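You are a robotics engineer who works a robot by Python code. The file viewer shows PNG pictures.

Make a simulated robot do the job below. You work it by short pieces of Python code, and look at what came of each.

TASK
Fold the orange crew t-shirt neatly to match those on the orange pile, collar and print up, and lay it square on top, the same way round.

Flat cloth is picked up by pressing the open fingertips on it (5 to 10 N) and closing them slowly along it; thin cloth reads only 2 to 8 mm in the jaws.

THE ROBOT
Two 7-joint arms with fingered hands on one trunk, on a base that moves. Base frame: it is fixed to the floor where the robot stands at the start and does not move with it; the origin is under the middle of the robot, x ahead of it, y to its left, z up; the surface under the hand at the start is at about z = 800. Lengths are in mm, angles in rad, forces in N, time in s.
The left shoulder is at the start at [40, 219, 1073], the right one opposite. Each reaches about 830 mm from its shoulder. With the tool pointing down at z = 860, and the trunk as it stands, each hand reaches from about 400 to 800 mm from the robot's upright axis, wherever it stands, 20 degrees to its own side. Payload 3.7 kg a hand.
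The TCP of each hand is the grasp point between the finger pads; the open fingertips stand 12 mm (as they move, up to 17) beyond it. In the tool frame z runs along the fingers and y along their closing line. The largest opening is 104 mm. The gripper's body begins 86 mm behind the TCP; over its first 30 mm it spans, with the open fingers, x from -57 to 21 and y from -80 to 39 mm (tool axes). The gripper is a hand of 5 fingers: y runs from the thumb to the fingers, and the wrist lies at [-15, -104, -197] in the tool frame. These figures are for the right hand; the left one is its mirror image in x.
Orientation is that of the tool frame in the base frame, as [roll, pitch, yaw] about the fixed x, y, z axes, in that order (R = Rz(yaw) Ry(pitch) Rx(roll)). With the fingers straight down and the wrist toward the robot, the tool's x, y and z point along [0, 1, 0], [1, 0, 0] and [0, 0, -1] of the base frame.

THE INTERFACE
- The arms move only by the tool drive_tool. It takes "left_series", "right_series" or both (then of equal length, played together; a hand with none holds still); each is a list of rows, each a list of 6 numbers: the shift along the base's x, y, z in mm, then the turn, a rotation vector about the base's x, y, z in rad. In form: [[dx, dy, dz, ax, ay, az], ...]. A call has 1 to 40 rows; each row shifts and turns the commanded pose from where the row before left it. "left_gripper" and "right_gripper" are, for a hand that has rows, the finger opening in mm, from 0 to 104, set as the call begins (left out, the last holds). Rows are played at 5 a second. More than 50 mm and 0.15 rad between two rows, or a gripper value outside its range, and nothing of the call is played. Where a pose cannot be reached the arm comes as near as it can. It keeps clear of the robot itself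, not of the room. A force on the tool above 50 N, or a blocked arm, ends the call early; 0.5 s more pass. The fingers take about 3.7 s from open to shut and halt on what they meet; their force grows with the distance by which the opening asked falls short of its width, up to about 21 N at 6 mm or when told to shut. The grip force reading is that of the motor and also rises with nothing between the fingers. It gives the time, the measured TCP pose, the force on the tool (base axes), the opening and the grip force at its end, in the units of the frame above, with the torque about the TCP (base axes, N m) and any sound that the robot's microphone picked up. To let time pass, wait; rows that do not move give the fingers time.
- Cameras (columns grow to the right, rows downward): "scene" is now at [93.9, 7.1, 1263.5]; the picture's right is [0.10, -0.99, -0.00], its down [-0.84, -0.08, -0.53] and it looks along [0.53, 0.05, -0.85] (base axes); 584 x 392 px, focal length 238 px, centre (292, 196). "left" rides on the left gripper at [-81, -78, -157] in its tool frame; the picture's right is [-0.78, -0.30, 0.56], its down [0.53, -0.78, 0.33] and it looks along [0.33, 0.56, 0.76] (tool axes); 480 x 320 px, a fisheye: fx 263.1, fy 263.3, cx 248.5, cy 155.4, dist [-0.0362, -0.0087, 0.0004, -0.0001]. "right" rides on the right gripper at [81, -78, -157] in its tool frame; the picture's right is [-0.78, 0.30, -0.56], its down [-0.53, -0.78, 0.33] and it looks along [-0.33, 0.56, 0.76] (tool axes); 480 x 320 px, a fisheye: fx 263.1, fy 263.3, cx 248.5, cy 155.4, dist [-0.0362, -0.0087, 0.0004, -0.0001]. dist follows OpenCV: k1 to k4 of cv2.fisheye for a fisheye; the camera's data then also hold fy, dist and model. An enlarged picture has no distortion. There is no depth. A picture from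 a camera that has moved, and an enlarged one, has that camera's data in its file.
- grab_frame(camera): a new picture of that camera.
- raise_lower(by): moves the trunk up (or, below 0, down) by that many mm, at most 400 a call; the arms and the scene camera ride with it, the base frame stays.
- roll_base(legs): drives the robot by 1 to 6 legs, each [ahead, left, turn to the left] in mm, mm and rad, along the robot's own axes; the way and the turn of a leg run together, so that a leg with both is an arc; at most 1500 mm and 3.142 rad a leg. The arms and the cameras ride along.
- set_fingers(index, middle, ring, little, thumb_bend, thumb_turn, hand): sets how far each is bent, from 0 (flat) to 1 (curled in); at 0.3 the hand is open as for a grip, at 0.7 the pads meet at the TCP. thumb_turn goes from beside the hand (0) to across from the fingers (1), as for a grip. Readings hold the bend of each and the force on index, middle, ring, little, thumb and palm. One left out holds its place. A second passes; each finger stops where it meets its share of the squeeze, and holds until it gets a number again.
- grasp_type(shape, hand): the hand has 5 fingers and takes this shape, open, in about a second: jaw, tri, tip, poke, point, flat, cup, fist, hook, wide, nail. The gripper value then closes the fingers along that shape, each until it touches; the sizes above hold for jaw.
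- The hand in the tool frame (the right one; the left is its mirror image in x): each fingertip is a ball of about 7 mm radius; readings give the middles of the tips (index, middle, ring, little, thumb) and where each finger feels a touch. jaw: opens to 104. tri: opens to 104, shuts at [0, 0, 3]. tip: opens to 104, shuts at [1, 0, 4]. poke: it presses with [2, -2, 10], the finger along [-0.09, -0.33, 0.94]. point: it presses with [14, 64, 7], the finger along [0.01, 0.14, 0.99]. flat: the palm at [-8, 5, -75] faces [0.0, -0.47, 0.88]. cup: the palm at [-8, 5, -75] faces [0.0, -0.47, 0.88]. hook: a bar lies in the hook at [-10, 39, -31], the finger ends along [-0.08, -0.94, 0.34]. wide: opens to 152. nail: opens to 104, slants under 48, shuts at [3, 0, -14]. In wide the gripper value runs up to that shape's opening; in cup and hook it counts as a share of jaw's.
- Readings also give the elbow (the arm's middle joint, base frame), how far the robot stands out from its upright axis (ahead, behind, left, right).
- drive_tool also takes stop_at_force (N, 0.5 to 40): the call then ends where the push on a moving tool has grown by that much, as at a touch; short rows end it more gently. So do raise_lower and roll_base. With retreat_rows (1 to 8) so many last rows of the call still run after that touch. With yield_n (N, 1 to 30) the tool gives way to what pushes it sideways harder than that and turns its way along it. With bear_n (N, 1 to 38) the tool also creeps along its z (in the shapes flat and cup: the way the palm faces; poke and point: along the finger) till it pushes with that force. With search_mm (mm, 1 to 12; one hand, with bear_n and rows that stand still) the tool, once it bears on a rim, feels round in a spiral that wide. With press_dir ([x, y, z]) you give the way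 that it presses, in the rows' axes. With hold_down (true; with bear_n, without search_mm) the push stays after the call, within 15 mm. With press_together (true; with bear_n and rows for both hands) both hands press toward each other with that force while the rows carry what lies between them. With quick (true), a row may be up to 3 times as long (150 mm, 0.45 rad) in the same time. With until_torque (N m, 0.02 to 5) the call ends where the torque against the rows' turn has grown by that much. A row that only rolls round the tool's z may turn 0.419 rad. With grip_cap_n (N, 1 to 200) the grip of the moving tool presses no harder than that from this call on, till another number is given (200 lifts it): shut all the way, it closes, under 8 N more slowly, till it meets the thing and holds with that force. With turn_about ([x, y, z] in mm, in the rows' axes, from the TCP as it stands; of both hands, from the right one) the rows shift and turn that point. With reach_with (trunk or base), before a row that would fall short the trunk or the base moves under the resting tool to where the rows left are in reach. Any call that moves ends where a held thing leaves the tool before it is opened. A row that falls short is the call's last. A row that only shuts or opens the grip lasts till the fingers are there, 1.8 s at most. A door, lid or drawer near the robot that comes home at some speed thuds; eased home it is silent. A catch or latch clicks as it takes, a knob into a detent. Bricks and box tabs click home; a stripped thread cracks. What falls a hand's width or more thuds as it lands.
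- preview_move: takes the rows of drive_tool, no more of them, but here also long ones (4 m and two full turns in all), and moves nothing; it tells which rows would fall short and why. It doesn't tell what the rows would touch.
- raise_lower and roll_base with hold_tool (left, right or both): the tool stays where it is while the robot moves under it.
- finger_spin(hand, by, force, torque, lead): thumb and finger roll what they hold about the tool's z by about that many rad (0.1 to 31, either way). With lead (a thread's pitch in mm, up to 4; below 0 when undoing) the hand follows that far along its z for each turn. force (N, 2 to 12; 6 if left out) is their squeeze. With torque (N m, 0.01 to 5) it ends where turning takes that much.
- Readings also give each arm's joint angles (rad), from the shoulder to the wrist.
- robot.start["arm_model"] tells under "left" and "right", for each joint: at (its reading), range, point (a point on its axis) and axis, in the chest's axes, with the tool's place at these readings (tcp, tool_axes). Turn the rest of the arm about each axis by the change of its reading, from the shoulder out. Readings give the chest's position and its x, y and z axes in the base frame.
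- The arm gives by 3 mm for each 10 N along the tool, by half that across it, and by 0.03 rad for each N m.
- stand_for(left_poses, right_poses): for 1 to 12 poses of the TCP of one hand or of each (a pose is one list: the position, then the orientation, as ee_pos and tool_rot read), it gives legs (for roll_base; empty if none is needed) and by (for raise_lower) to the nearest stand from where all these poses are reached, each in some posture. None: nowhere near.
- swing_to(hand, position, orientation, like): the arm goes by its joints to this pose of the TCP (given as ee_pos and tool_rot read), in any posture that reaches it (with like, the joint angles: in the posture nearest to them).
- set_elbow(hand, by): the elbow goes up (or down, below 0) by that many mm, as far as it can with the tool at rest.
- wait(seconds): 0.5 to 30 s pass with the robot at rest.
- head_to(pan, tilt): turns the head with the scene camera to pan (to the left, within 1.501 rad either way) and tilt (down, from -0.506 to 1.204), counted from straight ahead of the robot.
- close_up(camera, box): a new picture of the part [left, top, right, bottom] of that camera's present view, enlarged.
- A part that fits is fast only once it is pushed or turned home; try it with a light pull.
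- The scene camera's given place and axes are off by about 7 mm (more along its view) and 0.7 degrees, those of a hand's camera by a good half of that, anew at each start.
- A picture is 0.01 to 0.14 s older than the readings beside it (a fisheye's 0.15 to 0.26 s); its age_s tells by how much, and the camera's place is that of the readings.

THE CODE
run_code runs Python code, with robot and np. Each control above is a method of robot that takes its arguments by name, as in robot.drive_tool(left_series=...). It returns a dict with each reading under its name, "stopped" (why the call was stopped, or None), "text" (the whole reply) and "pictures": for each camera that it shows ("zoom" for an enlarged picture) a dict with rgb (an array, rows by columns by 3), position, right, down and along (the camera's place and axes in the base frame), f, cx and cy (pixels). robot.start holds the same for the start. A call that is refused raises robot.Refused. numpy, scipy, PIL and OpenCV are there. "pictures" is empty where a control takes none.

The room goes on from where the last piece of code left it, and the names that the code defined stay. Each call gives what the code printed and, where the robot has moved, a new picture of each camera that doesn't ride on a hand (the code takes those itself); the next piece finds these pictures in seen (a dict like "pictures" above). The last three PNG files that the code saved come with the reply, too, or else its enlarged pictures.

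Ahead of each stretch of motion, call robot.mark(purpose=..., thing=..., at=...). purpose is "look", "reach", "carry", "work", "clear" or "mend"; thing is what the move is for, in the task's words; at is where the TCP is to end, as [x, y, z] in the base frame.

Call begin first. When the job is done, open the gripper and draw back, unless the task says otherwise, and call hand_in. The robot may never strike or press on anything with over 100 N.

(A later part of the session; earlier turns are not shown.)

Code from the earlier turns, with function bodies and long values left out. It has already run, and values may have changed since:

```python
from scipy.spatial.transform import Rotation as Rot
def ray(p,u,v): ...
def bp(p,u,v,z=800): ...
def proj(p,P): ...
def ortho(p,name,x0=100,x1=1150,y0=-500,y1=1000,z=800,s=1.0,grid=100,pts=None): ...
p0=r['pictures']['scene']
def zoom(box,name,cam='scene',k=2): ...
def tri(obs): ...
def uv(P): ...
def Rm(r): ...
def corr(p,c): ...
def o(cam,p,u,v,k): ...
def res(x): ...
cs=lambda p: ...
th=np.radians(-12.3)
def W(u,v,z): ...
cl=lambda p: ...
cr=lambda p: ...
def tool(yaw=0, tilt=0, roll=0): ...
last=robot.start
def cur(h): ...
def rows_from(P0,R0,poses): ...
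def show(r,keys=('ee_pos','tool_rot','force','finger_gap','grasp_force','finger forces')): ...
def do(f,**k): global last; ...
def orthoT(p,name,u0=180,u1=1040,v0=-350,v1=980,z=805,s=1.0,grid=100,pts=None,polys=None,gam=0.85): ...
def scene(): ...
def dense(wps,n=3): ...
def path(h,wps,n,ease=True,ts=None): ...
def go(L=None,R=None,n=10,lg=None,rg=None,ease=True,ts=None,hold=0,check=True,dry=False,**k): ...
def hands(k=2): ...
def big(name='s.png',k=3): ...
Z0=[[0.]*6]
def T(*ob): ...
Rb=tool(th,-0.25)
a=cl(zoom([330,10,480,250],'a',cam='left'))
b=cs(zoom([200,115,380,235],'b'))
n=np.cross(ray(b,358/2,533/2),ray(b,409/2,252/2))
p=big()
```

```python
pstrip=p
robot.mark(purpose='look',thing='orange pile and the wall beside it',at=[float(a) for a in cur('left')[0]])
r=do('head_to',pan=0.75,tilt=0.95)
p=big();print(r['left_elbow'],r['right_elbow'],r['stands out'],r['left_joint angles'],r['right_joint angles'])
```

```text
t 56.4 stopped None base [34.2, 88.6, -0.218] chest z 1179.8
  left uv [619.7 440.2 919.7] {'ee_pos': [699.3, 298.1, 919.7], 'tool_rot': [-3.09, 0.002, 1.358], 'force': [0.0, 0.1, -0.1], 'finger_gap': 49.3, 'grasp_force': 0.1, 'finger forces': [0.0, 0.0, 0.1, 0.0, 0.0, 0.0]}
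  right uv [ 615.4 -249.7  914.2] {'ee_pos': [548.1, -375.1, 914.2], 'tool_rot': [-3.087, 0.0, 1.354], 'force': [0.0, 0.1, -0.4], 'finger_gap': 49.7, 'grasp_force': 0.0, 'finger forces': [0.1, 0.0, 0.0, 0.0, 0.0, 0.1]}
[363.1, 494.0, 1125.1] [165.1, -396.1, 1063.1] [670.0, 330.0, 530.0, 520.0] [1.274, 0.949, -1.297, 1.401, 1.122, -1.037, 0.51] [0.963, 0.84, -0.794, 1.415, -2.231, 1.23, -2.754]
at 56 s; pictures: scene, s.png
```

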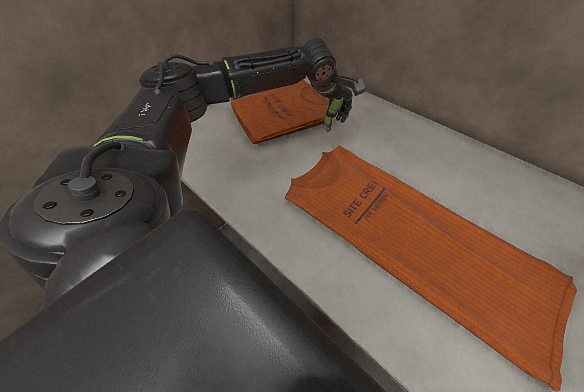

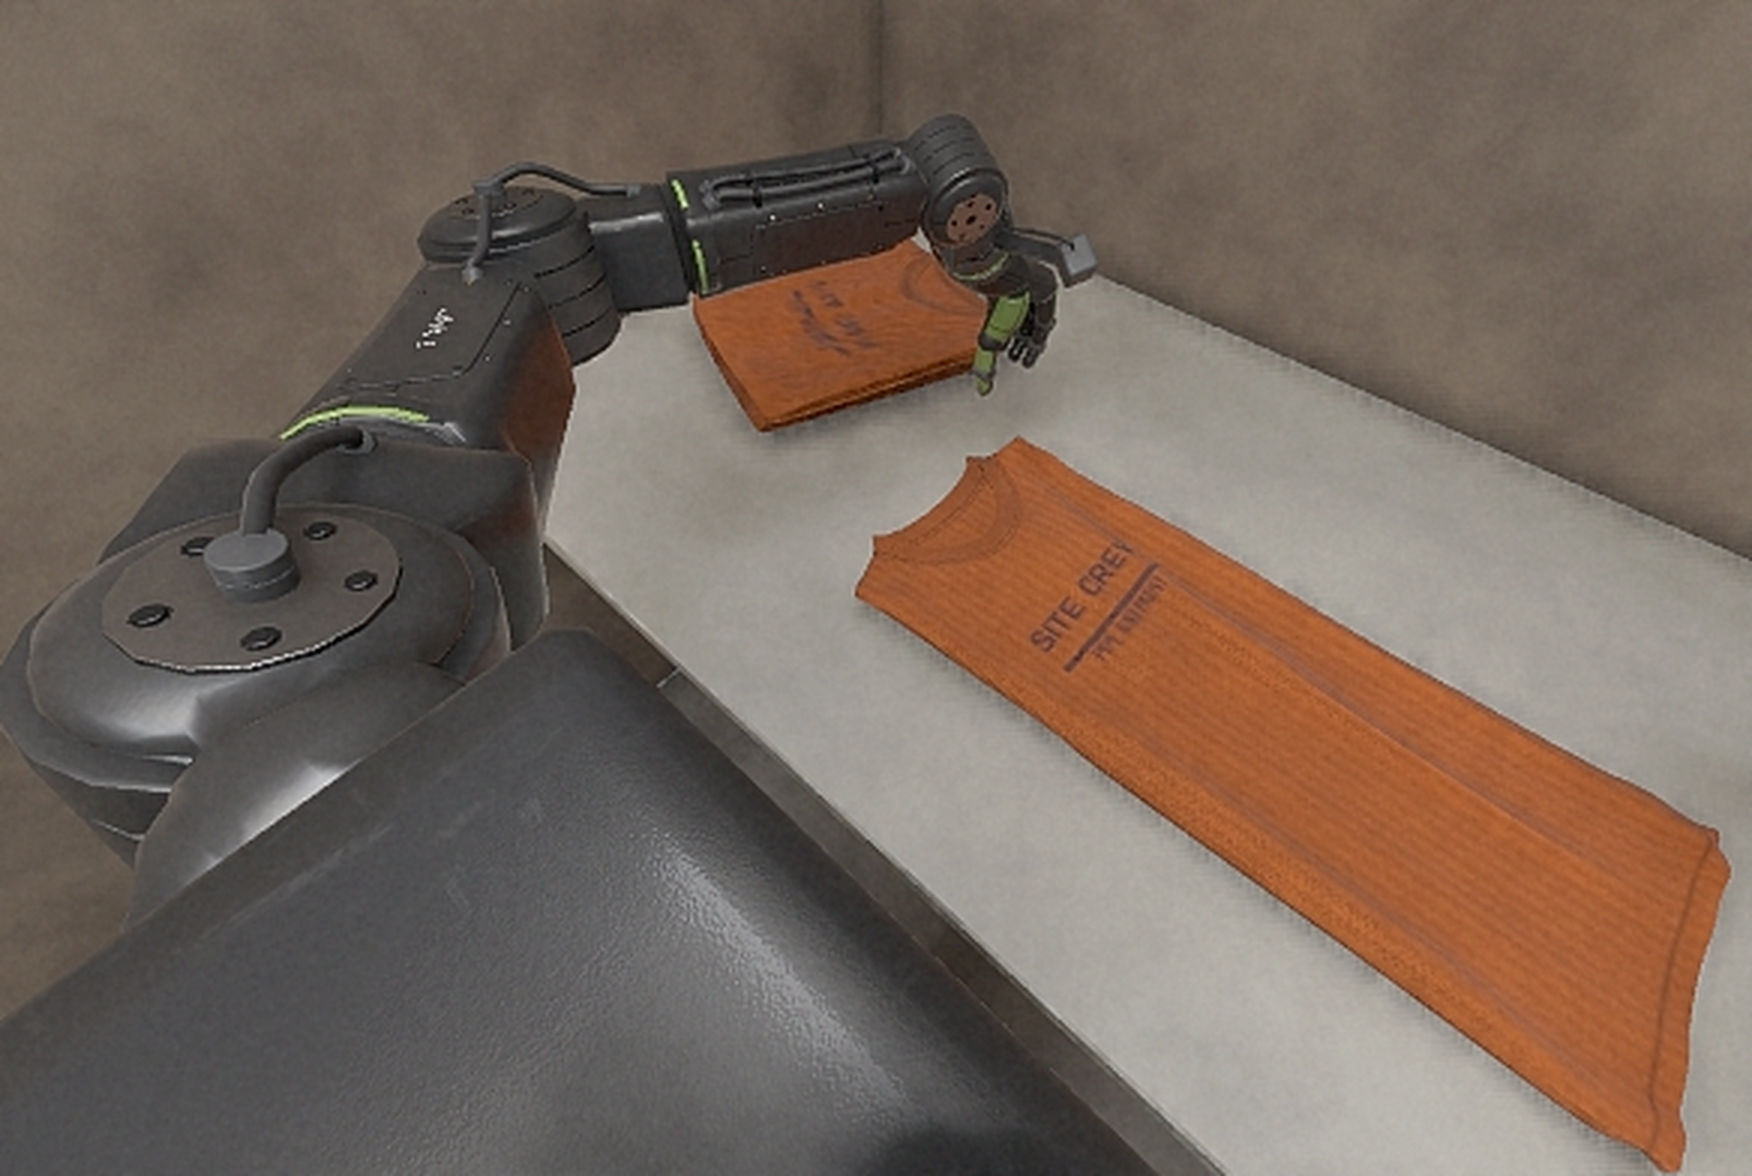

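```python
al=np.radians(-19.5);A=np.array([np.cos(al),np.sin(al)]);B=np.array([-np.sin(al),np.cos(al)])
def PW(a,b,z): q=a*A+b*B;return W(q[0],q[1],z)
def pose6(P,R): return [float(x) for x in list(P)+list(Rot.from_matrix(R).as_euler('xyz'))]
def stand(Ls,Rs):
    try: r=robot.stand_for(left_poses=[pose6(*x) for x in Ls],right_poses=[pose6(*x) for x in Rs])
    except Exception as e: print('ref',e);return
    x,y,h=last['robot x, y, heading']
    legs=r.get('legs')
    for l in (legs or []):
        x+=np.cos(h)*l[0]-np.sin(h)*l[1];y+=np.sin(h)*l[0]+np.cos(h)*l[1];h+=l[2]
    print(r['text'][:300].replace('\n',' | '),'-> uv',uv([x,y,0]),'heading',np.degrees(h-th).round())
d=np.radians
stand([(PW(610,994,1180),tool(th,0.5)),(PW(250,994,865),tool(th,0.2))],[(PW(610,784,1180),tool(th,0.5)),(PW(250,784,865),tool(th,0.2))])
stand([(PW(610,994,1180),tool(th,0.0)),(PW(250,994,865),tool(th,0.2))],[(PW(610,784,1180),tool(th,0.0)),(PW(250,784,865),tool(th,0.2))])
stand([(W(950,300,830),tool(th,0.0))],[(W(950,-100,830),tool(th,0.0))])
stand([(W(412,96,815),tool(th+d(75)))],[(W(618,96,815),tool(th+d(105)))])
stand([(W(412,96,815),tool(th+d(90)))],[(W(618,96,815),tool(th+d(110)))])
print(uv(bp(p,883/3,60/3,1000)),[uv(bp(cs(p0),u_/3,v_/3,800)) for u_,v_ in[(436,56),(0,357)]])
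```

```text
legs: [[225.0, 375.0, 0.0], [0.0, 0.0, 0.262]] | by: 0.0 -> uv [240.8 468.1   0. ] heading 15.0
legs: None | by: None -> uv [14.5 93.9  0. ] heading -0.0
legs: None | by: None -> uv [14.5 93.9  0. ] heading -0.0
legs: [[150.0, 75.0, 0.0]] | by: 0.0 -> uv [164.8 168.4   0. ] heading -0.0
legs: [[150.0, 0.0, 0.0]] | by: -100.0 -> uv [164.5  93.4   0. ] heading -0.0
[ 938.6  898.1 1000. ] [array([1013.1,  964.1,  800. ]), array([355.2, 973.6, 800. ])]
at 56 s; pictures: scene
```

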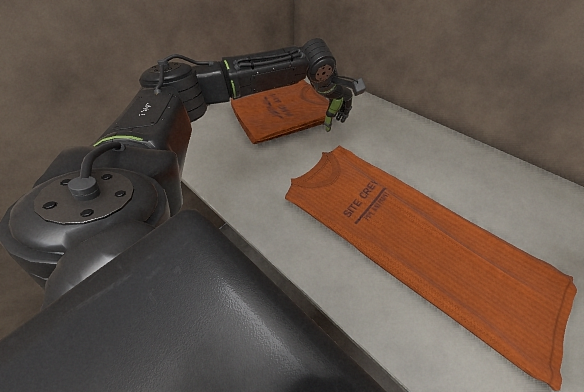

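```python
AM=robot.start['arm_model']
def fk(h,q):
    m=AM[h];R=np.eye(3);t=np.zeros(3);pts_=[];ax=[]
    for i in range(7):
        p_=np.array(m['point'][i]);a_=np.array(m['axis'][i]);a_=a_/np.linalg.norm(a_)
        pts_.append(R@p_+t);ax.append(R@a_)
        Ri=Rot.from_rotvec(a_*(q[i]-m['at'][i])).as_matrix()
        t=t+R@(p_-Ri@p_);R=R@Ri
    return R@np.array(m['tcp'])+t,R@np.array(m['tool_axes']).T,np.array(pts_),np.array(ax)
def chest(u,v,hd,z):
    a=th+hd;Rc=Rot.from_euler('z',a).as_matrix();return W(u,v,z)+Rc@np.array([2.4,0,0]),Rc
def ik(h,P,R,C,q0,it=60,elbow=None):
    c,Rc=C;Pt=Rc.T@(P-c);Rt_=Rc.T@R;q=np.array(q0,float);rg=np.array(AM[h]['range'])
    for k in range(it):
        p_,R_,pp,ax=fk(h,q)
        e=np.r_[(Pt-p_)/300,Rot.from_matrix(Rt_@R_.T).as_rotvec()]
        if np.abs(e).max()<1e-4:break
        J=np.vstack([np.cross(ax,p_-pp).T/300,ax.T])
        w=np.ones(7)
        for _ in range(3):
            Jw=J*w;dq=w*(Jw.T@np.linalg.solve(Jw@Jw.T+1e-3*np.eye(6),e))
            bad=((q+dq<rg[:,0]+.03)&(dq<0))|((q+dq>rg[:,1]-.03)&(dq>0))
            if not bad.any():break
            w[bad]=0
        q=np.clip(q+dq*min(1,0.3/(np.abs(dq).max()+1e-9)),rg[:,0]+.03,rg[:,1]-.03)
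    p_,R_,pp,ax=fk(h,q)
    return q,np.linalg.norm(Pt-p_),uv(Rc@pp[3]+c),uv(Rc@pp[5]+c)
C0=(np.array(last['chest position']),np.array(last['chest axes']).T)
for h in('left','right'):
    p_,R_,pp,ax=fk(h,last[h+'_joint angles']);print(C0[1]@p_+C0[0],last[h+'_ee_pos'],C0[1]@pp[3]+C0[0],last[h+'_elbow'])
def track(h,wps,C,q0,n=6):
    q=q0;out=[]
    for i,(P,R) in enumerate(dense(wps,n)):
        q,e,el,wr=ik(h,P,R,C,q)
        if i%n==0: out.append((q.round(2),round(e),el.round(),wr.round()))
    return out
for hl,hr in((70,100),(80,105),(90,110)):
    Lw=[cur('left'),(W(480,250,920),tool(th+d(hl/2))),(W(414,96,870),tool(th+d(hl))),(W(414,96,815),tool(th+d(hl))),(W(414,96,1190),tool(th+d(hl)))]
    Rw=[cur('right'),(W(630,-100,920),tool(th+d(hr/2))),(W(616,96,870),tool(th+d(hr))),(W(616,96,815),tool(th+d(hr))),(W(616,96,1190),tool(th+d(hr)))]
    for h,w in(('left',Lw),('right',Rw)):
        for x in track(h,w,C0,last[h+'_joint angles'])[2:]: print(hl,h,*x)
    pv=robot.preview_move(left_series=rows_from(*cur('left'),dense(Lw,4)[1:]),right_series=rows_from(*cur('right'),dense(Rw,4)[1:]));print([l[:260] for l in pv['text'].split('\n') if 'fingertips' not in l])
```

```text
[698.729 298.28  919.653] [699.3, 298.1, 919.7] [ 364.135  493.578 1125.365] [363.1, 494.0, 1125.1]
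[ 547.344 -375.403  913.781] [548.1, -375.1, 914.2] [ 165.218 -396.09  1063.591] [165.1, -396.1, 1063.1]
70 left [ 1.45 -0.02 -1.81  1.61  1.27 -1.97  2.87] 0 [ 371.  288. 1136.] [ 364.    3. 1067.]
70 left [ 1.36 -0.04 -1.89  1.53  1.19 -1.88  2.86] 0 [ 365.  281. 1106.] [ 364.    3. 1012.]
70 left [ 2.39 -0.04 -1.85  1.45  2.05 -1.98  2.47] 0 [ 276.  282. 1407.] [ 364.    3. 1387.]
70 right [ 1.62  0.39 -1.86  1.72 -1.99  0.66 -2.95] 115 [ 356. -228. 1188.] [ 445.   40. 1108.]
70 right [ 1.62  0.38 -1.86  1.72 -1.97  0.66 -2.95] 148 [ 357. -227. 1188.] [ 446.   41. 1108.]
70 right [ 1.91  0.43 -1.86  1.76 -1.8   0.67 -2.95] 170 [ 337. -241. 1271.] [ 445.   27. 1220.]
['right hand would fall short: row 3, 4, 5, 6, 7, 8, 9, 10, 11, 12, 13, 14, 15, 16 (row 3: joint 7 at its end (1 is at the shoulder); short by 37.0 mm and 0.227 rad; no clear posture reaches the last pose from here; it does with the base 100.0 mm ahead and 0.0 t']
80 left [ 1.45 -0.05 -1.8   1.46  1.36 -1.96  2.88] 14 [ 370.  278. 1137.] [ 400.   -5. 1066.]
80 left [ 1.32 -0.05 -1.83  1.45  1.22 -1.94  2.96] 0 [ 361.  277. 1094.] [ 381.   -4. 1012.]
80 left [ 2.51 -0.13 -2.05  1.36  2.26 -1.91  2.5 ] 0 [ 248.  255. 1426.] [ 381.   -4. 1387.]
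80 right [ 1.65  0.34 -1.91  1.72 -2.03  0.63 -2.93] 125 [ 360. -214. 1196.] [ 438.   54. 1106.]
80 right [ 1.65  0.34 -1.91  1.73 -2.01  0.63 -2.93] 156 [ 360. -214. 1196.] [ 437.   54. 1106.]
80 right [ 1.8   0.41 -1.91  1.77 -2.03  0.58 -2.93] 217 [ 348. -235. 1239.] [ 443.   32. 1163.]
['right hand would fall short: row 2, 3, 4, 5, 6, 7, 8, 9, 10, 11, 12, 13, 14, 15, 16 (row 2: joint 7 at its end (1 is at the shoulder); short by 13.0 mm and 0.087 rad; no clear posture reaches the last pose from here; it does with the base 100.0 mm ahead and 0.']
90 left [ 1.49 -0.12 -1.86  1.25  1.5  -1.93  2.87] 30 [ 368.  256. 1148.] [ 441.  -16. 1064.]
90 left [ 1.3  -0.11 -1.8   1.19  1.28 -1.93  2.87] 26 [ 357.  258. 1089.] [ 433.  -13. 1006.]
90 left [ 2.6  -0.24 -2.25  1.28  2.48 -1.88  2.5 ] 0 [ 226.  224. 1433.] [ 399.   -8. 1387.]
90 right [ 1.61  0.39 -1.84  1.79 -2.06  0.68 -2.95] 135 [ 356. -229. 1184.] [ 426.   46. 1110.]
90 right [ 1.61  0.39 -1.84  1.78 -2.04  0.68 -2.95] 165 [ 357. -227. 1184.] [ 428.   48. 1110.]
90 right [ 1.76  0.44 -1.84  1.83 -2.07  0.65 -2.95] 221 [ 347. -242. 1228.] [ 426.   33. 1166.]
['right hand would fall short: row 2, 3, 4, 5, 6, 7, 8, 9, 10, 11, 12, 13, 14, 15, 16 (row 2: joint 7 at its end (1 is at the shoulder); short by 10.0 mm and 0.07 rad; no clear posture reaches the last pose from here; it does with the base 100.0 mm ahead and 0.0']
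at 56 s; pictures: scene
```

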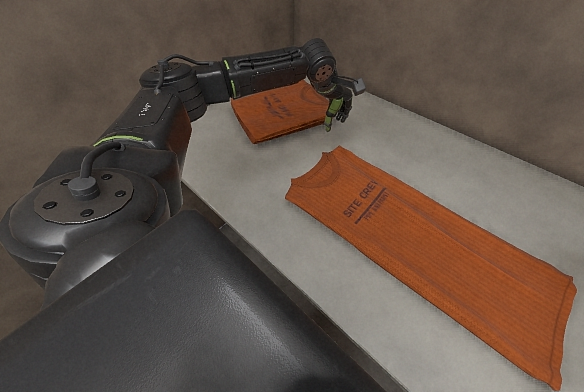

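```python
import itertools
rng=np.random.default_rng(0)
def margin(h,q): rg=np.array(AM[h]['range']);return float(np.minimum(q-rg[:,0],rg[:,1]-q).min())
def family(h,P,R,C,seed,step=0.12,nmax=22):
    q,e,el,wr=ik(h,P,R,C,seed,it=150)
    if e>1:return []
    out=[(q,el,wr)]
    for sg in(1,-1):
        qq=q.copy();prev=None
        for k in range(nmax):
            p_,R_,pp,ax=fk(h,qq);J=np.vstack([np.cross(ax,p_-pp).T/300,ax.T]);nv=np.linalg.svd(J)[2][-1]
            if prev is None: nv=nv*sg*np.sign(nv[2]+1e-9)
            elif nv@prev<0:nv=-nv
            prev=nv;q2,e,el,wr=ik(h,P,R,C,qq+step*nv,it=10)
            if e>1 or np.abs(q2-qq).max()<0.02:break
            qq=q2;out.append((qq,el,wr))
    return out
sL=[1.3,0.3,-1.6,1.6,1.0,-1.6,2.3];sR=[1.2,0.5,-1.3,1.3,1.2,-0.8,-0.6]
for (u0,v0,hd) in [(14,94,0),(100,94,0),(14,40,20),(60,0,30),(60,-40,40),(60,60,30),(100,0,45)]:
    C=chest(u0,v0,d(hd),1179);s=f'{u0},{v0},{hd}: '
    for h,P,hh,sd in(('left',W(417,96,815),88,sL),('right',W(612,96,815),112,sR)):
        F=family(h,P,tool(th+d(hh)),C,sd)
        if not F:s+=h+' none; ';continue
        bq=max(F,key=lambda x:margin(h,x[0]));s+=f'{h} m={margin(h,bq[0]):.2f} q={bq[0].round(1)} el={bq[1].round()} '
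    print(s)
```

```text
14,94,0: left none; right none; 
100,94,0: left none; right m=0.61 q=[ 1.3  0.2 -1.6  0.9  2.  -1.2 -1.4] el=[ 441. -171. 1084.] 
14,40,20: left m=0.09 q=[ 1.3 -0.3 -1.8  1.2  1.1 -1.9  2.7] el=[ 283.  250. 1091.] right m=0.70 q=[ 1.2  0.4 -1.2  0.7  1.9 -1.3 -1.5] el=[ 426. -156. 1068.] 
60,0,30: left m=0.08 q=[ 1.3 -0.3 -1.9  1.4  1.1 -1.9  2.8] el=[ 289.  253. 1090.] right m=0.96 q=[ 1.1  0.7 -1.3  1.2  1.9 -1.1 -1.1] el=[ 498. -229. 1071.] 
60,-40,40: left m=0.05 q=[ 1.2 -0.4 -1.8  1.3  1.  -1.9  2.6] el=[ 242.  232. 1077.] right m=1.01 q=[ 1.   0.9 -1.2  1.4  1.8 -1.  -1. ] el=[ 524. -246. 1069.] 
60,60,30: left none; right m=0.95 q=[ 1.1  0.9 -1.3  1.3  1.9 -1.1 -1.2] el=[ 487. -218. 1079.] 
100,0,45: left none; right m=0.82 q=[ 0.3  1.  -0.4  1.7  1.5 -1.2 -0.9] el=[ 524. -252. 1013.]
at 56 s; pictures: none, as the robot has not moved
```

```python
def flip(q):
    q=np.array(q,float);q[4]=(q[4]+2*np.pi)%(2*np.pi)-np.pi;q[5]=-q[5];q[6]=(q[6]+2*np.pi)%(2*np.pi)-np.pi;return q
import copy
RG={h:np.array(AM[h]['range']) for h in AM}
def fam_free(h,P,R,C,seed):
    old=AM[h]['range'];new=copy.deepcopy(old)
    for i in(4,6):new[i]=[-20,20]
    new[5]=[-3,3];new[1]=[-1,3]
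    AM[h]['range']=new
    try:F=family(h,P,R,C,seed,step=0.14,nmax=24)
    finally:AM[h]['range']=old
    out=[]
    for q,el,wr in F:
        q=q.copy();q[[4,6]]=(q[[4,6]]+np.pi)%(2*np.pi)-np.pi
        for qq in(q,flip(q)):out.append((margin(h,qq),qq,el,wr))
    return out
for (u0,v0,hd) in [(14,94,0),(60,94,0),(60,0,0),(14,0,15),(30,-80,15),(14,-100,30),(14,-200,30)]:
    C=chest(u0,v0,d(hd),1179);print(u0,v0,hd)
    for h,P,hh,sd in(('left',W(412,96,815),84,sL),('right',W(618,96,815),98,sR)):
        F=fam_free(h,P,tool(th+d(hh)),C,sd)
        for br in(-1,1):
            G=[x for x in F if x[1][5]*br>0]
            if G:
                m,q,el,wr=max(G,key=lambda x:x[0]);print('  ',h,br,f'm={m:.2f} q={q.round(2)} el={el.round()}')
```

```text
14 94 0
   left -1 m=0.01 q=[ 1.78 -0.35 -2.42  1.42  1.92 -1.37  2.99] el=[ 346.  193. 1224.]
   left 1 m=0.26 q=[ 1.52 -0.15 -2.08  1.42 -1.6   1.71 -0.09] el=[ 366.  250. 1154.]
60 94 0
   left -1 m=-0.08 q=[ 1.56 -0.17 -2.12  1.57  1.6  -1.67 -3.08] el=[ 411.  243. 1165.]
   left 1 m=0.26 q=[ 1.5  -0.13 -2.05  1.57 -1.61  1.74  0.06] el=[ 412.  253. 1147.]
   right -1 m=0.55 q=[ 1.28  0.15 -1.58  0.74  2.06 -1.09 -1.34] el=[ 405. -152. 1087.]
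   right 1 m=0.55 q=[ 1.28  0.15 -1.58  0.74 -1.09  1.09  1.81] el=[ 405. -152. 1087.]
60 0 0
   left -1 m=-0.04 q=[ 1.72  0.01 -2.31  1.85  1.59 -1.47 -3.04] el=[ 417.  207. 1212.]
   left 1 m=0.38 q=[ 1.6   0.1  -2.18  1.85 -1.66  1.63  0.09] el=[ 419.  235. 1176.]
   right -1 m=0.18 q=[ 1.27 -0.22 -1.55  0.29  2.07 -1.14 -1.41] el=[ 394. -131. 1089.]
   right 1 m=0.18 q=[ 1.27 -0.22 -1.55  0.29 -1.08  1.14  1.73] el=[ 394. -131. 1089.]
14 0 15
   left -1 m=0.17 q=[ 1.4  -0.09 -1.93  1.46  1.23 -1.83  2.83] el=[ 308.  256. 1117.]
   left 1 m=0.26 q=[ 1.51 -0.15 -2.07  1.46 -1.76  1.7  -0.28] el=[ 314.  242. 1151.]
   right -1 m=0.56 q=[ 1.19  0.19 -1.24  0.6   1.78 -1.14 -1.26] el=[ 407. -164. 1069.]
   right 1 m=0.56 q=[ 1.19  0.19 -1.24  0.6  -1.37  1.14  1.89] el=[ 407. -164. 1069.]
30 -80 15
   left -1 m=0.17 q=[ 1.43  0.15 -1.96  1.69  1.17 -1.8   2.83] el=[ 307.  252. 1126.]
   left 1 m=0.39 q=[ 1.61  0.05 -2.18  1.69 -1.79  1.59 -0.25] el=[ 320.  226. 1179.]
   right -1 m=0.10 q=[ 1.26 -0.16 -1.2   0.13  1.77 -1.13 -1.39] el=[ 397. -138. 1092.]
   right 1 m=0.10 q=[ 1.26 -0.16 -1.2   0.13 -1.37  1.13  1.75] el=[ 397. -138. 1092.]
14 -100 30
   left -1 m=0.28 q=[ 1.45 -0.12 -1.99  1.41  1.14 -1.7   2.57] el=[ 236.  216. 1132.]
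   left 1 m=0.28 q=[ 1.45 -0.12 -1.99  1.41 -2.    1.7  -0.57] el=[ 236.  216. 1132.]
   right -1 m=0.75 q=[ 1.15  0.38 -1.22  0.79  1.71 -1.02 -1.02] el=[ 451. -217. 1063.]
   right 1 m=0.75 q=[ 1.15  0.38 -1.22  0.79 -1.43  1.02  2.13] el=[ 451. -217. 1063.]
14 -200 30
   left -1 m=0.47 q=[ 1.54  0.08 -2.1   1.49  1.14 -1.54  2.48] el=[ 210.  177. 1159.]
   left 1 m=0.47 q=[ 1.54  0.08 -2.1   1.49 -2.    1.54 -0.66] el=[ 210.  177. 1159.]
at 56 s; pictures: none, as the robot has not moved
```

```python
def place_pose(h,a,z,tilt,roll,half=103,dl=-6,dr=8):
    s=1 if h=='left' else -1
    return PW(a,889+s*half,z),tool(th+al+d(dl if h=='left' else dr),tilt,roll)
print(uv(place_pose('left',250,865,0,0.25)[0]+place_pose('left',250,865,0,0.25)[1]@np.array([15,-104,-197.])))
nL=[1.3,0.6,-1.3,1.5,1.1,-1.2,0.8]
for (u0,v0,hd) in [(150,450,0),(150,450,12),(120,500,0),(150,520,0),(190,450,12),(120,540,-8)]:
    C=chest(u0,v0,d(hd),1179);print(u0,v0,hd)
    for h in('left','right'):
        for a_,z_,tl,rl in((612,1185,0.5,0.1),(430,1010,0.35,0.2),(250,865,0.15,0.25)):
            F=[x for x in fam_free(h,*place_pose(h,a_,z_,tl,rl),C,nL) if x[1][5]<0 and x[0]>0.1]
            if not F: print('  ',h,a_,'none');continue
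            m,q,el,wr=max(F,key=lambda x:x[0]);vs=[x[2][1] for x in F]
            print('  ',h,a_,f'm={m:.2f} q={q.round(1)} el={el.round()} wr={wr.round()} elbow v {min(vs):.0f}..{max(vs):.0f}')
```

```text
[ 458.2  865.5 1059.6]
150 450 0
   left 612 m=0.76 q=[ 1.4  0.4 -0.3  0.8  0.9 -1.1 -0.5] el=[ 488.  783. 1157.] wr=[ 738.  807. 1308.] elbow v 648..838
   left 430 m=0.76 q=[ 1.7  1.2 -1.8  1.8  1.2 -0.5  0.3] el=[ 312.  963. 1188.] wr=[ 577.  841. 1158.] elbow v 653..964
   left 250 m=0.44 q=[ 0.9  1.6 -1.4  2.1  0.6 -0.4  0.6] el=[ 197.  987. 1178.] wr=[ 432.  878. 1042.] elbow v 949..987
   right 612 m=0.25 q=[ 1.8 -0.1 -1.5  0.9  0.7 -1.3  1.4] el=[ 492.  298. 1258.] wr=[ 651.  540. 1306.] elbow v 298..336
   right 430 m=0.30 q=[ 1.5 -0.1 -1.5  1.6  0.4 -1.7  1.8] el=[ 503.  284. 1143.] wr=[ 497.  577. 1153.] elbow v 284..336
   right 250 m=0.12 q=[ 0.9 -0.3 -1.6  1.6  0.1 -1.9  1.9] el=[423. 339. 990.] wr=[ 357.  622. 1035.] elbow v 339..342
150 450 12
   left 612 none
   left 430 m=0.96 q=[ 1.5  0.9 -1.6  1.6  1.2 -0.6  0.1] el=[ 304.  948. 1170.] wr=[ 577.  841. 1158.] elbow v 647..948
   left 250 m=0.57 q=[ 1.5  1.3 -1.9  1.9  0.8 -0.4  0.4] el=[ 187.  988. 1160.] wr=[ 432.  878. 1042.] elbow v 704..988
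   right 612 m=0.58 q=[ 1.9  0.2 -1.6  1.2  0.7 -1.4  1.5] el=[ 539.  271. 1272.] wr=[ 651.  540. 1306.] elbow v 271..399
   right 430 m=0.45 q=[ 1.8  0.1 -1.9  1.7  0.8 -1.6  2.2] el=[ 537.  306. 1258.] wr=[ 497.  577. 1153.] elbow v 289..394
   right 250 m=0.20 q=[ 1.4 -0.2 -1.9  1.8  0.6 -1.8  2.5] el=[ 513.  387. 1115.] wr=[ 357.  622. 1035.] elbow v 357..412
120 500 0
   left 612 m=0.53 q=[ 1.7  0.4 -1.   0.6  1.4 -0.8 -0.4] el=[ 460.  822. 1214.] wr=[ 738.  807. 1308.] elbow v 701..830
   left 430 m=0.81 q=[ 1.6  1.1 -1.7  1.7  1.  -0.6  0.5] el=[ 326.  991. 1182.] wr=[ 577.  841. 1158.] elbow v 650..992
   left 250 m=0.43 q=[ 1.5  1.5 -2.   2.1  0.5 -0.5  0.8] el=[ 216. 1032. 1166.] wr=[ 432.  878. 1042.] elbow v 809..1032
   right 612 m=0.35 q=[ 1.8 -0.  -1.5  0.9  0.7 -1.2  1.3] el=[ 468.  316. 1253.] wr=[ 651.  540. 1306.] elbow v 316..380
   right 430 m=0.45 q=[ 1.6  0.  -1.7  1.6  0.6 -1.5  1.9] el=[ 479.  286. 1181.] wr=[ 497.  577. 1153.] elbow v 284..379
   right 250 m=0.25 q=[ 1.3 -0.2 -1.8  1.8  0.4 -1.7  2.2] el=[ 455.  348. 1077.] wr=[ 357.  622. 1035.] elbow v 337..389
150 520 0
   left 612 m=0.88 q=[ 1.8  0.6 -1.6  0.9  1.7 -0.6 -0.1] el=[ 463.  890. 1246.] wr=[ 738.  807. 1308.] elbow v 664..890
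   left 430 m=0.66 q=[ 1.8  1.1 -1.9  1.9  0.9 -0.6  0.7] el=[ 346. 1016. 1202.] wr=[ 577.  841. 1158.] elbow v 663..1018
   left 250 m=0.30 q=[ 1.5  1.5 -2.1  2.2  0.4 -0.6  0.9] el=[ 234. 1054. 1167.] wr=[ 432.  878. 1042.] elbow v 845..1054
   right 612 m=0.49 q=[ 1.9  0.1 -1.6  1.2  0.8 -1.3  1.4] el=[ 496.  293. 1270.] wr=[ 651.  540. 1306.] elbow v 293..401
   right 430 m=0.47 q=[ 1.8  0.1 -1.9  1.8  0.7 -1.5  2.1] el=[ 503.  298. 1243.] wr=[ 497.  577. 1153.] elbow v 284..404
   right 250 m=0.23 q=[ 0.3 -0.2 -1.2  1.9 -0.5 -1.8  1.3] el=[298. 374. 888.] wr=[ 357.  622. 1035.] elbow v 348..405
190 450 12
   left 612 m=0.70 q=[ 1.8  0.4 -1.7  0.7  2.1 -0.6 -0.5] el=[ 450.  830. 1257.] wr=[ 738.  807. 1308.] elbow v 663..832
   left 430 m=0.78 q=[ 1.6  1.  -1.7  1.7  1.1 -0.5  0.3] el=[ 312.  965. 1183.] wr=[ 577.  841. 1158.] elbow v 657..965
   left 250 m=0.45 q=[ 1.6  1.4 -2.1  2.1  0.7 -0.4  0.5] el=[ 194.  991. 1170.] wr=[ 432.  878. 1042.] elbow v 738..991
   right 612 m=0.59 q=[ 2.1  0.2 -1.9  1.4  0.9 -1.4  1.7] el=[ 558.  262. 1324.] wr=[ 651.  540. 1306.] elbow v 257..394
   right 430 m=0.40 q=[ 1.9  0.  -2.   1.8  0.9 -1.6  2.4] el=[ 565.  324. 1284.] wr=[ 497.  577. 1153.] elbow v 299..387
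   right 250 m=0.12 q=[ 0.3 -0.3 -1.2  1.8 -0.7 -1.9  1.4] el=[346. 365. 893.] wr=[ 357.  622. 1035.] elbow v 365..413
120 540 -8
   left 612 m=0.89 q=[ 1.4  0.5 -0.6  0.9  0.9 -1.  -0.2] el=[ 492.  854. 1156.] wr=[ 738.  807. 1308.] elbow v 668..898
   left 430 m=0.65 q=[ 1.8  1.2 -1.9  1.9  0.8 -0.6  0.7] el=[ 352. 1025. 1197.] wr=[ 577.  841. 1158.] elbow v 686..1027
   left 250 m=0.28 q=[ 1.5  1.6 -2.   2.2  0.3 -0.6  0.9] el=[ 245. 1065. 1169.] wr=[ 432.  878. 1042.] elbow v 960..1065
   right 612 m=0.24 q=[ 1.8 -0.2 -1.6  0.8  0.8 -1.1  1.2] el=[ 436.  345. 1262.] wr=[ 651.  540. 1306.] elbow v 344..381
   right 430 m=0.42 q=[ 1.5  0.  -1.6  1.6  0.5 -1.5  1.8] el=[ 447.  288. 1161.] wr=[ 497.  577. 1153.] elbow v 288..392
   right 250 m=0.28 q=[ 1.1 -0.1 -1.7  1.8  0.3 -1.7  2. ] el=[ 414.  334. 1036.] wr=[ 357.  622. 1035.] elbow v 332..405
at 56 s; pictures: none, as the robot has not moved
```

```python
def ik_track(h,wps,C,q0,n=5,show_all=False):
    q=np.array(q0)
    for i,(P,R) in enumerate(dense(wps,n)):
        q,e,el,wr=ik(h,P,R,C,q)
        if i%n==0: print('    ',h,uv(P).round(),f'e={e:.0f} m={margin(h,q):.2f}',q.round(2),'el',el.round(),'wr',wr.round())
    return q
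lay=[(630,1150,0.7,0.05),(560,1115,0.6,0.1),(430,1008,0.4,0.2),(252,862,0.15,0.25)]
for (u0,v0,hd) in [(165,470,6),(165,500,6)]:
    C=chest(u0,v0,d(hd),1179);print(u0,v0,hd)
    F=[x for x in fam_free('left',*place_pose('left',*lay[-1]),C,nL) if x[1][5]<0 and x[0]>0.05]
    for m,q,el,wr in sorted(F,key=lambda x:x[2][2])[::3]: print('  end',f'{m:.2f}',q.round(2),el.round())
    F=[x for x in fam_free('left',*place_pose('left',*lay[0]),C,nL) if x[1][5]<0 and x[0]>0.15]
    if F:
        q0=max(F,key=lambda x:x[2][2])[1];ik_track('left',[place_pose('left',*x) for x in lay],C,q0)
    ik_track('right',[place_pose('right',*x) for x in lay],C,[1.8,0.1,-1.5,1.1,0.7,-1.3,1.4])
C1=chest(40,-10,d(20),1179)
qR,e,el,wr=ik('right',W(616,96,900),tool(th+d(98)),C1,[1.2,0.4,-1.3,0.9,1.8,-1.1,-1.2]);print(qR.round(2),e,el)
qa=np.array(last['right_joint angles'])
for s in np.linspace(0,1,9):
    p_,R_,pp,ax=fk('right',qa+(qR-qa)*s);print(uv(C1[1]@p_+C1[0]).round(),uv(C1[1]@pp[5]+C1[0]).round())
```

```text
165 470 6
  end 0.42 [ 0.05  0.26  0.41  2.09  0.66 -1.48 -0.76] [209. 785. 875.]
  end 0.42 [-0.04  0.5   0.27  2.09  0.77 -1.3  -0.55] [176. 850. 902.]
  end 0.42 [-0.1   0.76  0.13  2.09  0.83 -1.1  -0.34] [157. 911. 949.]
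  end 0.42 [-0.12  1.01 -0.02  2.09  0.85 -0.9  -0.12] [ 154.  960. 1008.]
  end 0.42 [-0.06  1.23 -0.22  2.09  0.82 -0.72  0.1 ] [ 165.  990. 1067.]
  end 0.42 [ 0.12  1.36 -0.49  2.09  0.75 -0.61  0.27] [ 178. 1002. 1106.]
  end 0.42 [ 0.37  1.42 -0.79  2.09  0.7  -0.56  0.38] [ 186. 1006. 1127.]
  end 0.42 [ 0.65  1.45 -1.1   2.09  0.67 -0.53  0.45] [ 192. 1008. 1139.]
  end 0.42 [ 0.93  1.46 -1.4   2.09  0.63 -0.51  0.51] [ 196. 1009. 1148.]
  end 0.42 [ 1.21  1.46 -1.7   2.09  0.6  -0.49  0.57] [ 200. 1009. 1157.]
  end 0.42 [ 1.5   1.45 -2.    2.09  0.56 -0.47  0.63] [ 205. 1009. 1166.]
  end 0.26 [ 1.77  1.43 -2.3   2.09  0.5  -0.44  0.72] [ 212. 1009. 1177.]
     left [ 925.  725. 1150.] e=0 m=0.16 [ 1.96  0.4  -2.41  0.84 -2.52 -0.3  -1.56] el [ 450.  832. 1279.] wr [ 740.  819. 1234.]
     left [ 859.  748. 1115.] e=0 m=0.14 [ 2.1   0.61 -2.43  1.27 -2.57 -0.09 -1.67] el [ 403.  887. 1301.] wr [ 678.  829. 1219.]
     left [ 736.  792. 1008.] e=0 m=0.04 [ 2.18  0.91 -2.53  1.78 -2.7   0.21 -1.8 ] el [ 333.  954. 1281.] wr [ 570.  844. 1148.]
     left [569. 851. 862.] e=0 m=0.05 [ 1.95  1.4  -2.51  2.09 -2.7   0.42 -2.32] el [ 218. 1008. 1188.] wr [ 434.  877. 1039.]
     right [ 856.  531. 1150.] e=0 m=0.51 [ 1.76  0.11 -1.68  1.28  0.43 -1.42  1.6 ] el [ 541.  275. 1237.] wr [ 649.  547. 1233.]
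     right [ 790.  554. 1115.] e=0 m=0.43 [ 1.73  0.12 -1.65  1.5   0.48 -1.57  1.71] el [ 543.  270. 1227.] wr [ 591.  559. 1217.]
     right [ 668.  597. 1008.] e=0 m=0.24 [ 1.54  0.06 -1.66  1.78  0.49 -1.77  1.99] el [ 545.  291. 1167.] wr [ 490.  578. 1143.]
     right [500. 657. 862.] e=0 m=0.12 [ 1.19 -0.2  -1.81  1.79  0.42 -1.89  2.32] el [ 502.  366. 1059.] wr [ 359.  621. 1032.]
165 500 6
  end 0.36 [ 0.08  0.11  0.4   2.15  0.54 -1.55 -0.81] [222. 771. 866.]
  end 0.36 [-0.01  0.36  0.26  2.15  0.65 -1.39 -0.58] [189. 840. 883.]
  end 0.36 [-0.06  0.62  0.12  2.15  0.72 -1.21 -0.35] [168. 907. 920.]
  end 0.36 [-0.08  0.87 -0.03  2.15  0.75 -1.03 -0.12] [162. 964. 972.]
  end 0.36 [-0.03  1.1  -0.22  2.15  0.73 -0.86  0.1 ] [ 170. 1004. 1030.]
  end 0.36 [ 0.13  1.26 -0.48  2.15  0.67 -0.74  0.3 ] [ 183. 1024. 1077.]
  end 0.36 [ 0.36  1.35 -0.77  2.15  0.62 -0.67  0.44] [ 194. 1032. 1106.]
  end 0.36 [ 0.63  1.39 -1.07  2.15  0.57 -0.63  0.54] [ 202. 1035. 1124.]
  end 0.36 [ 0.91  1.41 -1.37  2.15  0.53 -0.6   0.62] [ 209. 1037. 1138.]
  end 0.36 [ 1.18  1.41 -1.67  2.15  0.49 -0.58  0.69] [ 215. 1037. 1150.]
  end 0.36 [ 1.46  1.4  -1.98  2.15  0.45 -0.56  0.78] [ 222. 1038. 1162.]
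  end 0.29 [ 1.72  1.37 -2.27  2.15  0.38 -0.53  0.89] [ 231. 1037. 1177.]
     left [ 925.  725. 1150.] e=0 m=0.15 [ 1.98  0.36 -2.41  0.89 -2.42 -0.23 -1.64] el [ 453.  852. 1286.] wr [ 740.  819. 1234.]
     left [ 859.  748. 1115.] e=0 m=0.19 [ 2.09  0.58 -2.38  1.31 -2.47 -0.01 -1.76] el [ 408.  910. 1302.] wr [ 678.  829. 1219.]
     left [ 736.  792. 1008.] e=0 m=0.15 [ 2.11  0.9  -2.41  1.82 -2.64  0.32 -1.87] el [ 342.  981. 1272.] wr [ 570.  844. 1148.]
     left [569. 851. 862.] e=0 m=0.06 [ 1.85  1.34 -2.42  2.15 -2.81  0.52 -2.18] el [ 237. 1036. 1187.] wr [ 434.  877. 1039.]
     right [ 856.  531. 1150.] e=0 m=0.59 [ 1.76  0.2  -1.68  1.37  0.42 -1.42  1.6 ] el [ 541.  274. 1237.] wr [ 649.  547. 1233.]
     right [ 790.  554. 1115.] e=0 m=0.43 [ 1.73  0.22 -1.65  1.6   0.48 -1.57  1.7 ] el [ 543.  270. 1226.] wr [ 591.  559. 1217.]
     right [ 668.  597. 1008.] e=0 m=0.23 [ 1.54  0.15 -1.66  1.88  0.48 -1.78  1.99] el [ 547.  292. 1166.] wr [ 490.  578. 1143.]
     right [500. 657. 862.] e=0 m=0.09 [ 1.18 -0.11 -1.82  1.9   0.4  -1.92  2.33] el [ 510.  370. 1055.] wr [ 359.  621. 1032.]
[ 1.29  0.5  -1.32  1.14  1.77 -1.12 -0.87] 0.0011683436576464584 [ 461.  -233.5 1103. ]
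[ 722. -127.  914.] [ 639. -173. 1116.]
[691.   8. 961.] [ 643. -151. 1110.]
[ 685.   85. 1057.] [ 645. -130. 1105.]
[ 724.   99. 1141.] [ 647. -108. 1102.]
[ 791.   75. 1160.] [ 648.  -86. 1099.]
[ 840.   50. 1102.] [ 648.  -65. 1097.]
[ 829.   48. 1002.] [ 648.  -44. 1096.]
[744.  69. 918.] [ 647.  -24. 1096.]
[616.  96. 900.] [ 645.   -5. 1097.]
at 56 s; pictures: none, as the robot has not moved
```

```python
def base_to(u,v,hd,**k):
    x,y,h=last['robot x, y, heading'];T_=W(u,v,0);dx,dy=T_[0]-x,T_[1]-y;dh=th+hd-h
    # an arc: the chord is the leg's way turned by half of the turn
    a=h+dh/2;c=(dh/2)/np.sin(dh/2) if abs(dh)>1e-4 else 1
    leg=[float(c*(np.cos(a)*dx+np.sin(a)*dy)),float(c*(-np.sin(a)*dx+np.cos(a)*dy)),float(dh)]
    r=do('roll_base',legs=[leg],**k);b=r['robot x, y, heading'];print('leg',np.round(leg,2),'base uv',uv([b[0],b[1],0]),np.degrees(b[2]-th).round(1),r['stands out']);return r
robot.mark(purpose='reach',thing='orange crew t-shirt',at=[float(a) for a in W(616,96,815)])
r=do('head_to',pan=0.05,tilt=0.97)
r=base_to(40,-10,d(20))
print(r['text'][:200])
p=big();orthoT(p,'o.png',u0=300,u1=800,v0=-330,v1=560,s=1.8,z=812,grid=50);
```

```text
t 57.9 stopped None base [34.2, 88.6, -0.218] chest z 1179.8
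  left uv [619.6 440.2 919.7] {'ee_pos': [699.2, 298.1, 919.7], 'tool_rot': [-3.09, 0.002, 1.358], 'force': [0.1, 0.1, -0.2], 'finger_gap': 49.3, 'grasp_force': 0.0, 'finger forces': [0.0, 0.0, 0.0, 0.1, 0.0, 0.0]}
  right uv [ 615.4 -249.7  914.2] {'ee_pos': [548.1, -375.1, 914.2], 'tool_rot': [-3.087, 0.0, 1.354], 'force': [-0.1, 0.1, -0.2], 'finger_gap': 49.7, 'grasp_force': 0.0, 'finger forces': [0.0, 0.0, 0.1, 0.1, 0.1, 0.0]}
t 59.5 stopped None base [37.0, -12.4, 0.139] chest z 1179.8
  left uv [484.  529.2 919.4] {'ee_pos': [585.6, 414.0, 919.4], 'tool_rot': [-3.089, 0.004, 1.72], 'force': [-0.2, 0.3, -0.2], 'finger_gap': 49.3, 'grasp_force': 0.0, 'finger forces': [0.0, 0.0, 0.0, 0.0, 0.1, 0.0]}
  right uv [ 723.2 -117.8  914.4] {'ee_pos': [681.5, -269.2, 914.4], 'tool_rot': [-3.087, 0.002, 1.714], 'force': [0.2, -0.1, -0.2], 'finger_gap': 49.7, 'grasp_force': 0.1, 'finger forces': [0.0, 0.0, 0.1, 0.1, 0.0, 0.0]}
leg [   7.25 -107.24    0.35] base uv [38.8 -4.2  0. ] 20.3 [670.0, 330.0, 540.0, 520.0]
time_s: 59.5
left_ee_pos: [585.6, 414.0, 919.4]
left_tool_rot: [-3.089, 0.004, 1.72]
left_force: [-0.2, 0.3, -0.2]
left_wrist_torque: [-0.03, -0.05, 0.0]
left_finger_gap: 49.3
left_grasp_force: 0.0
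le
at 60 s; pictures: scene, s.png, o.png
```

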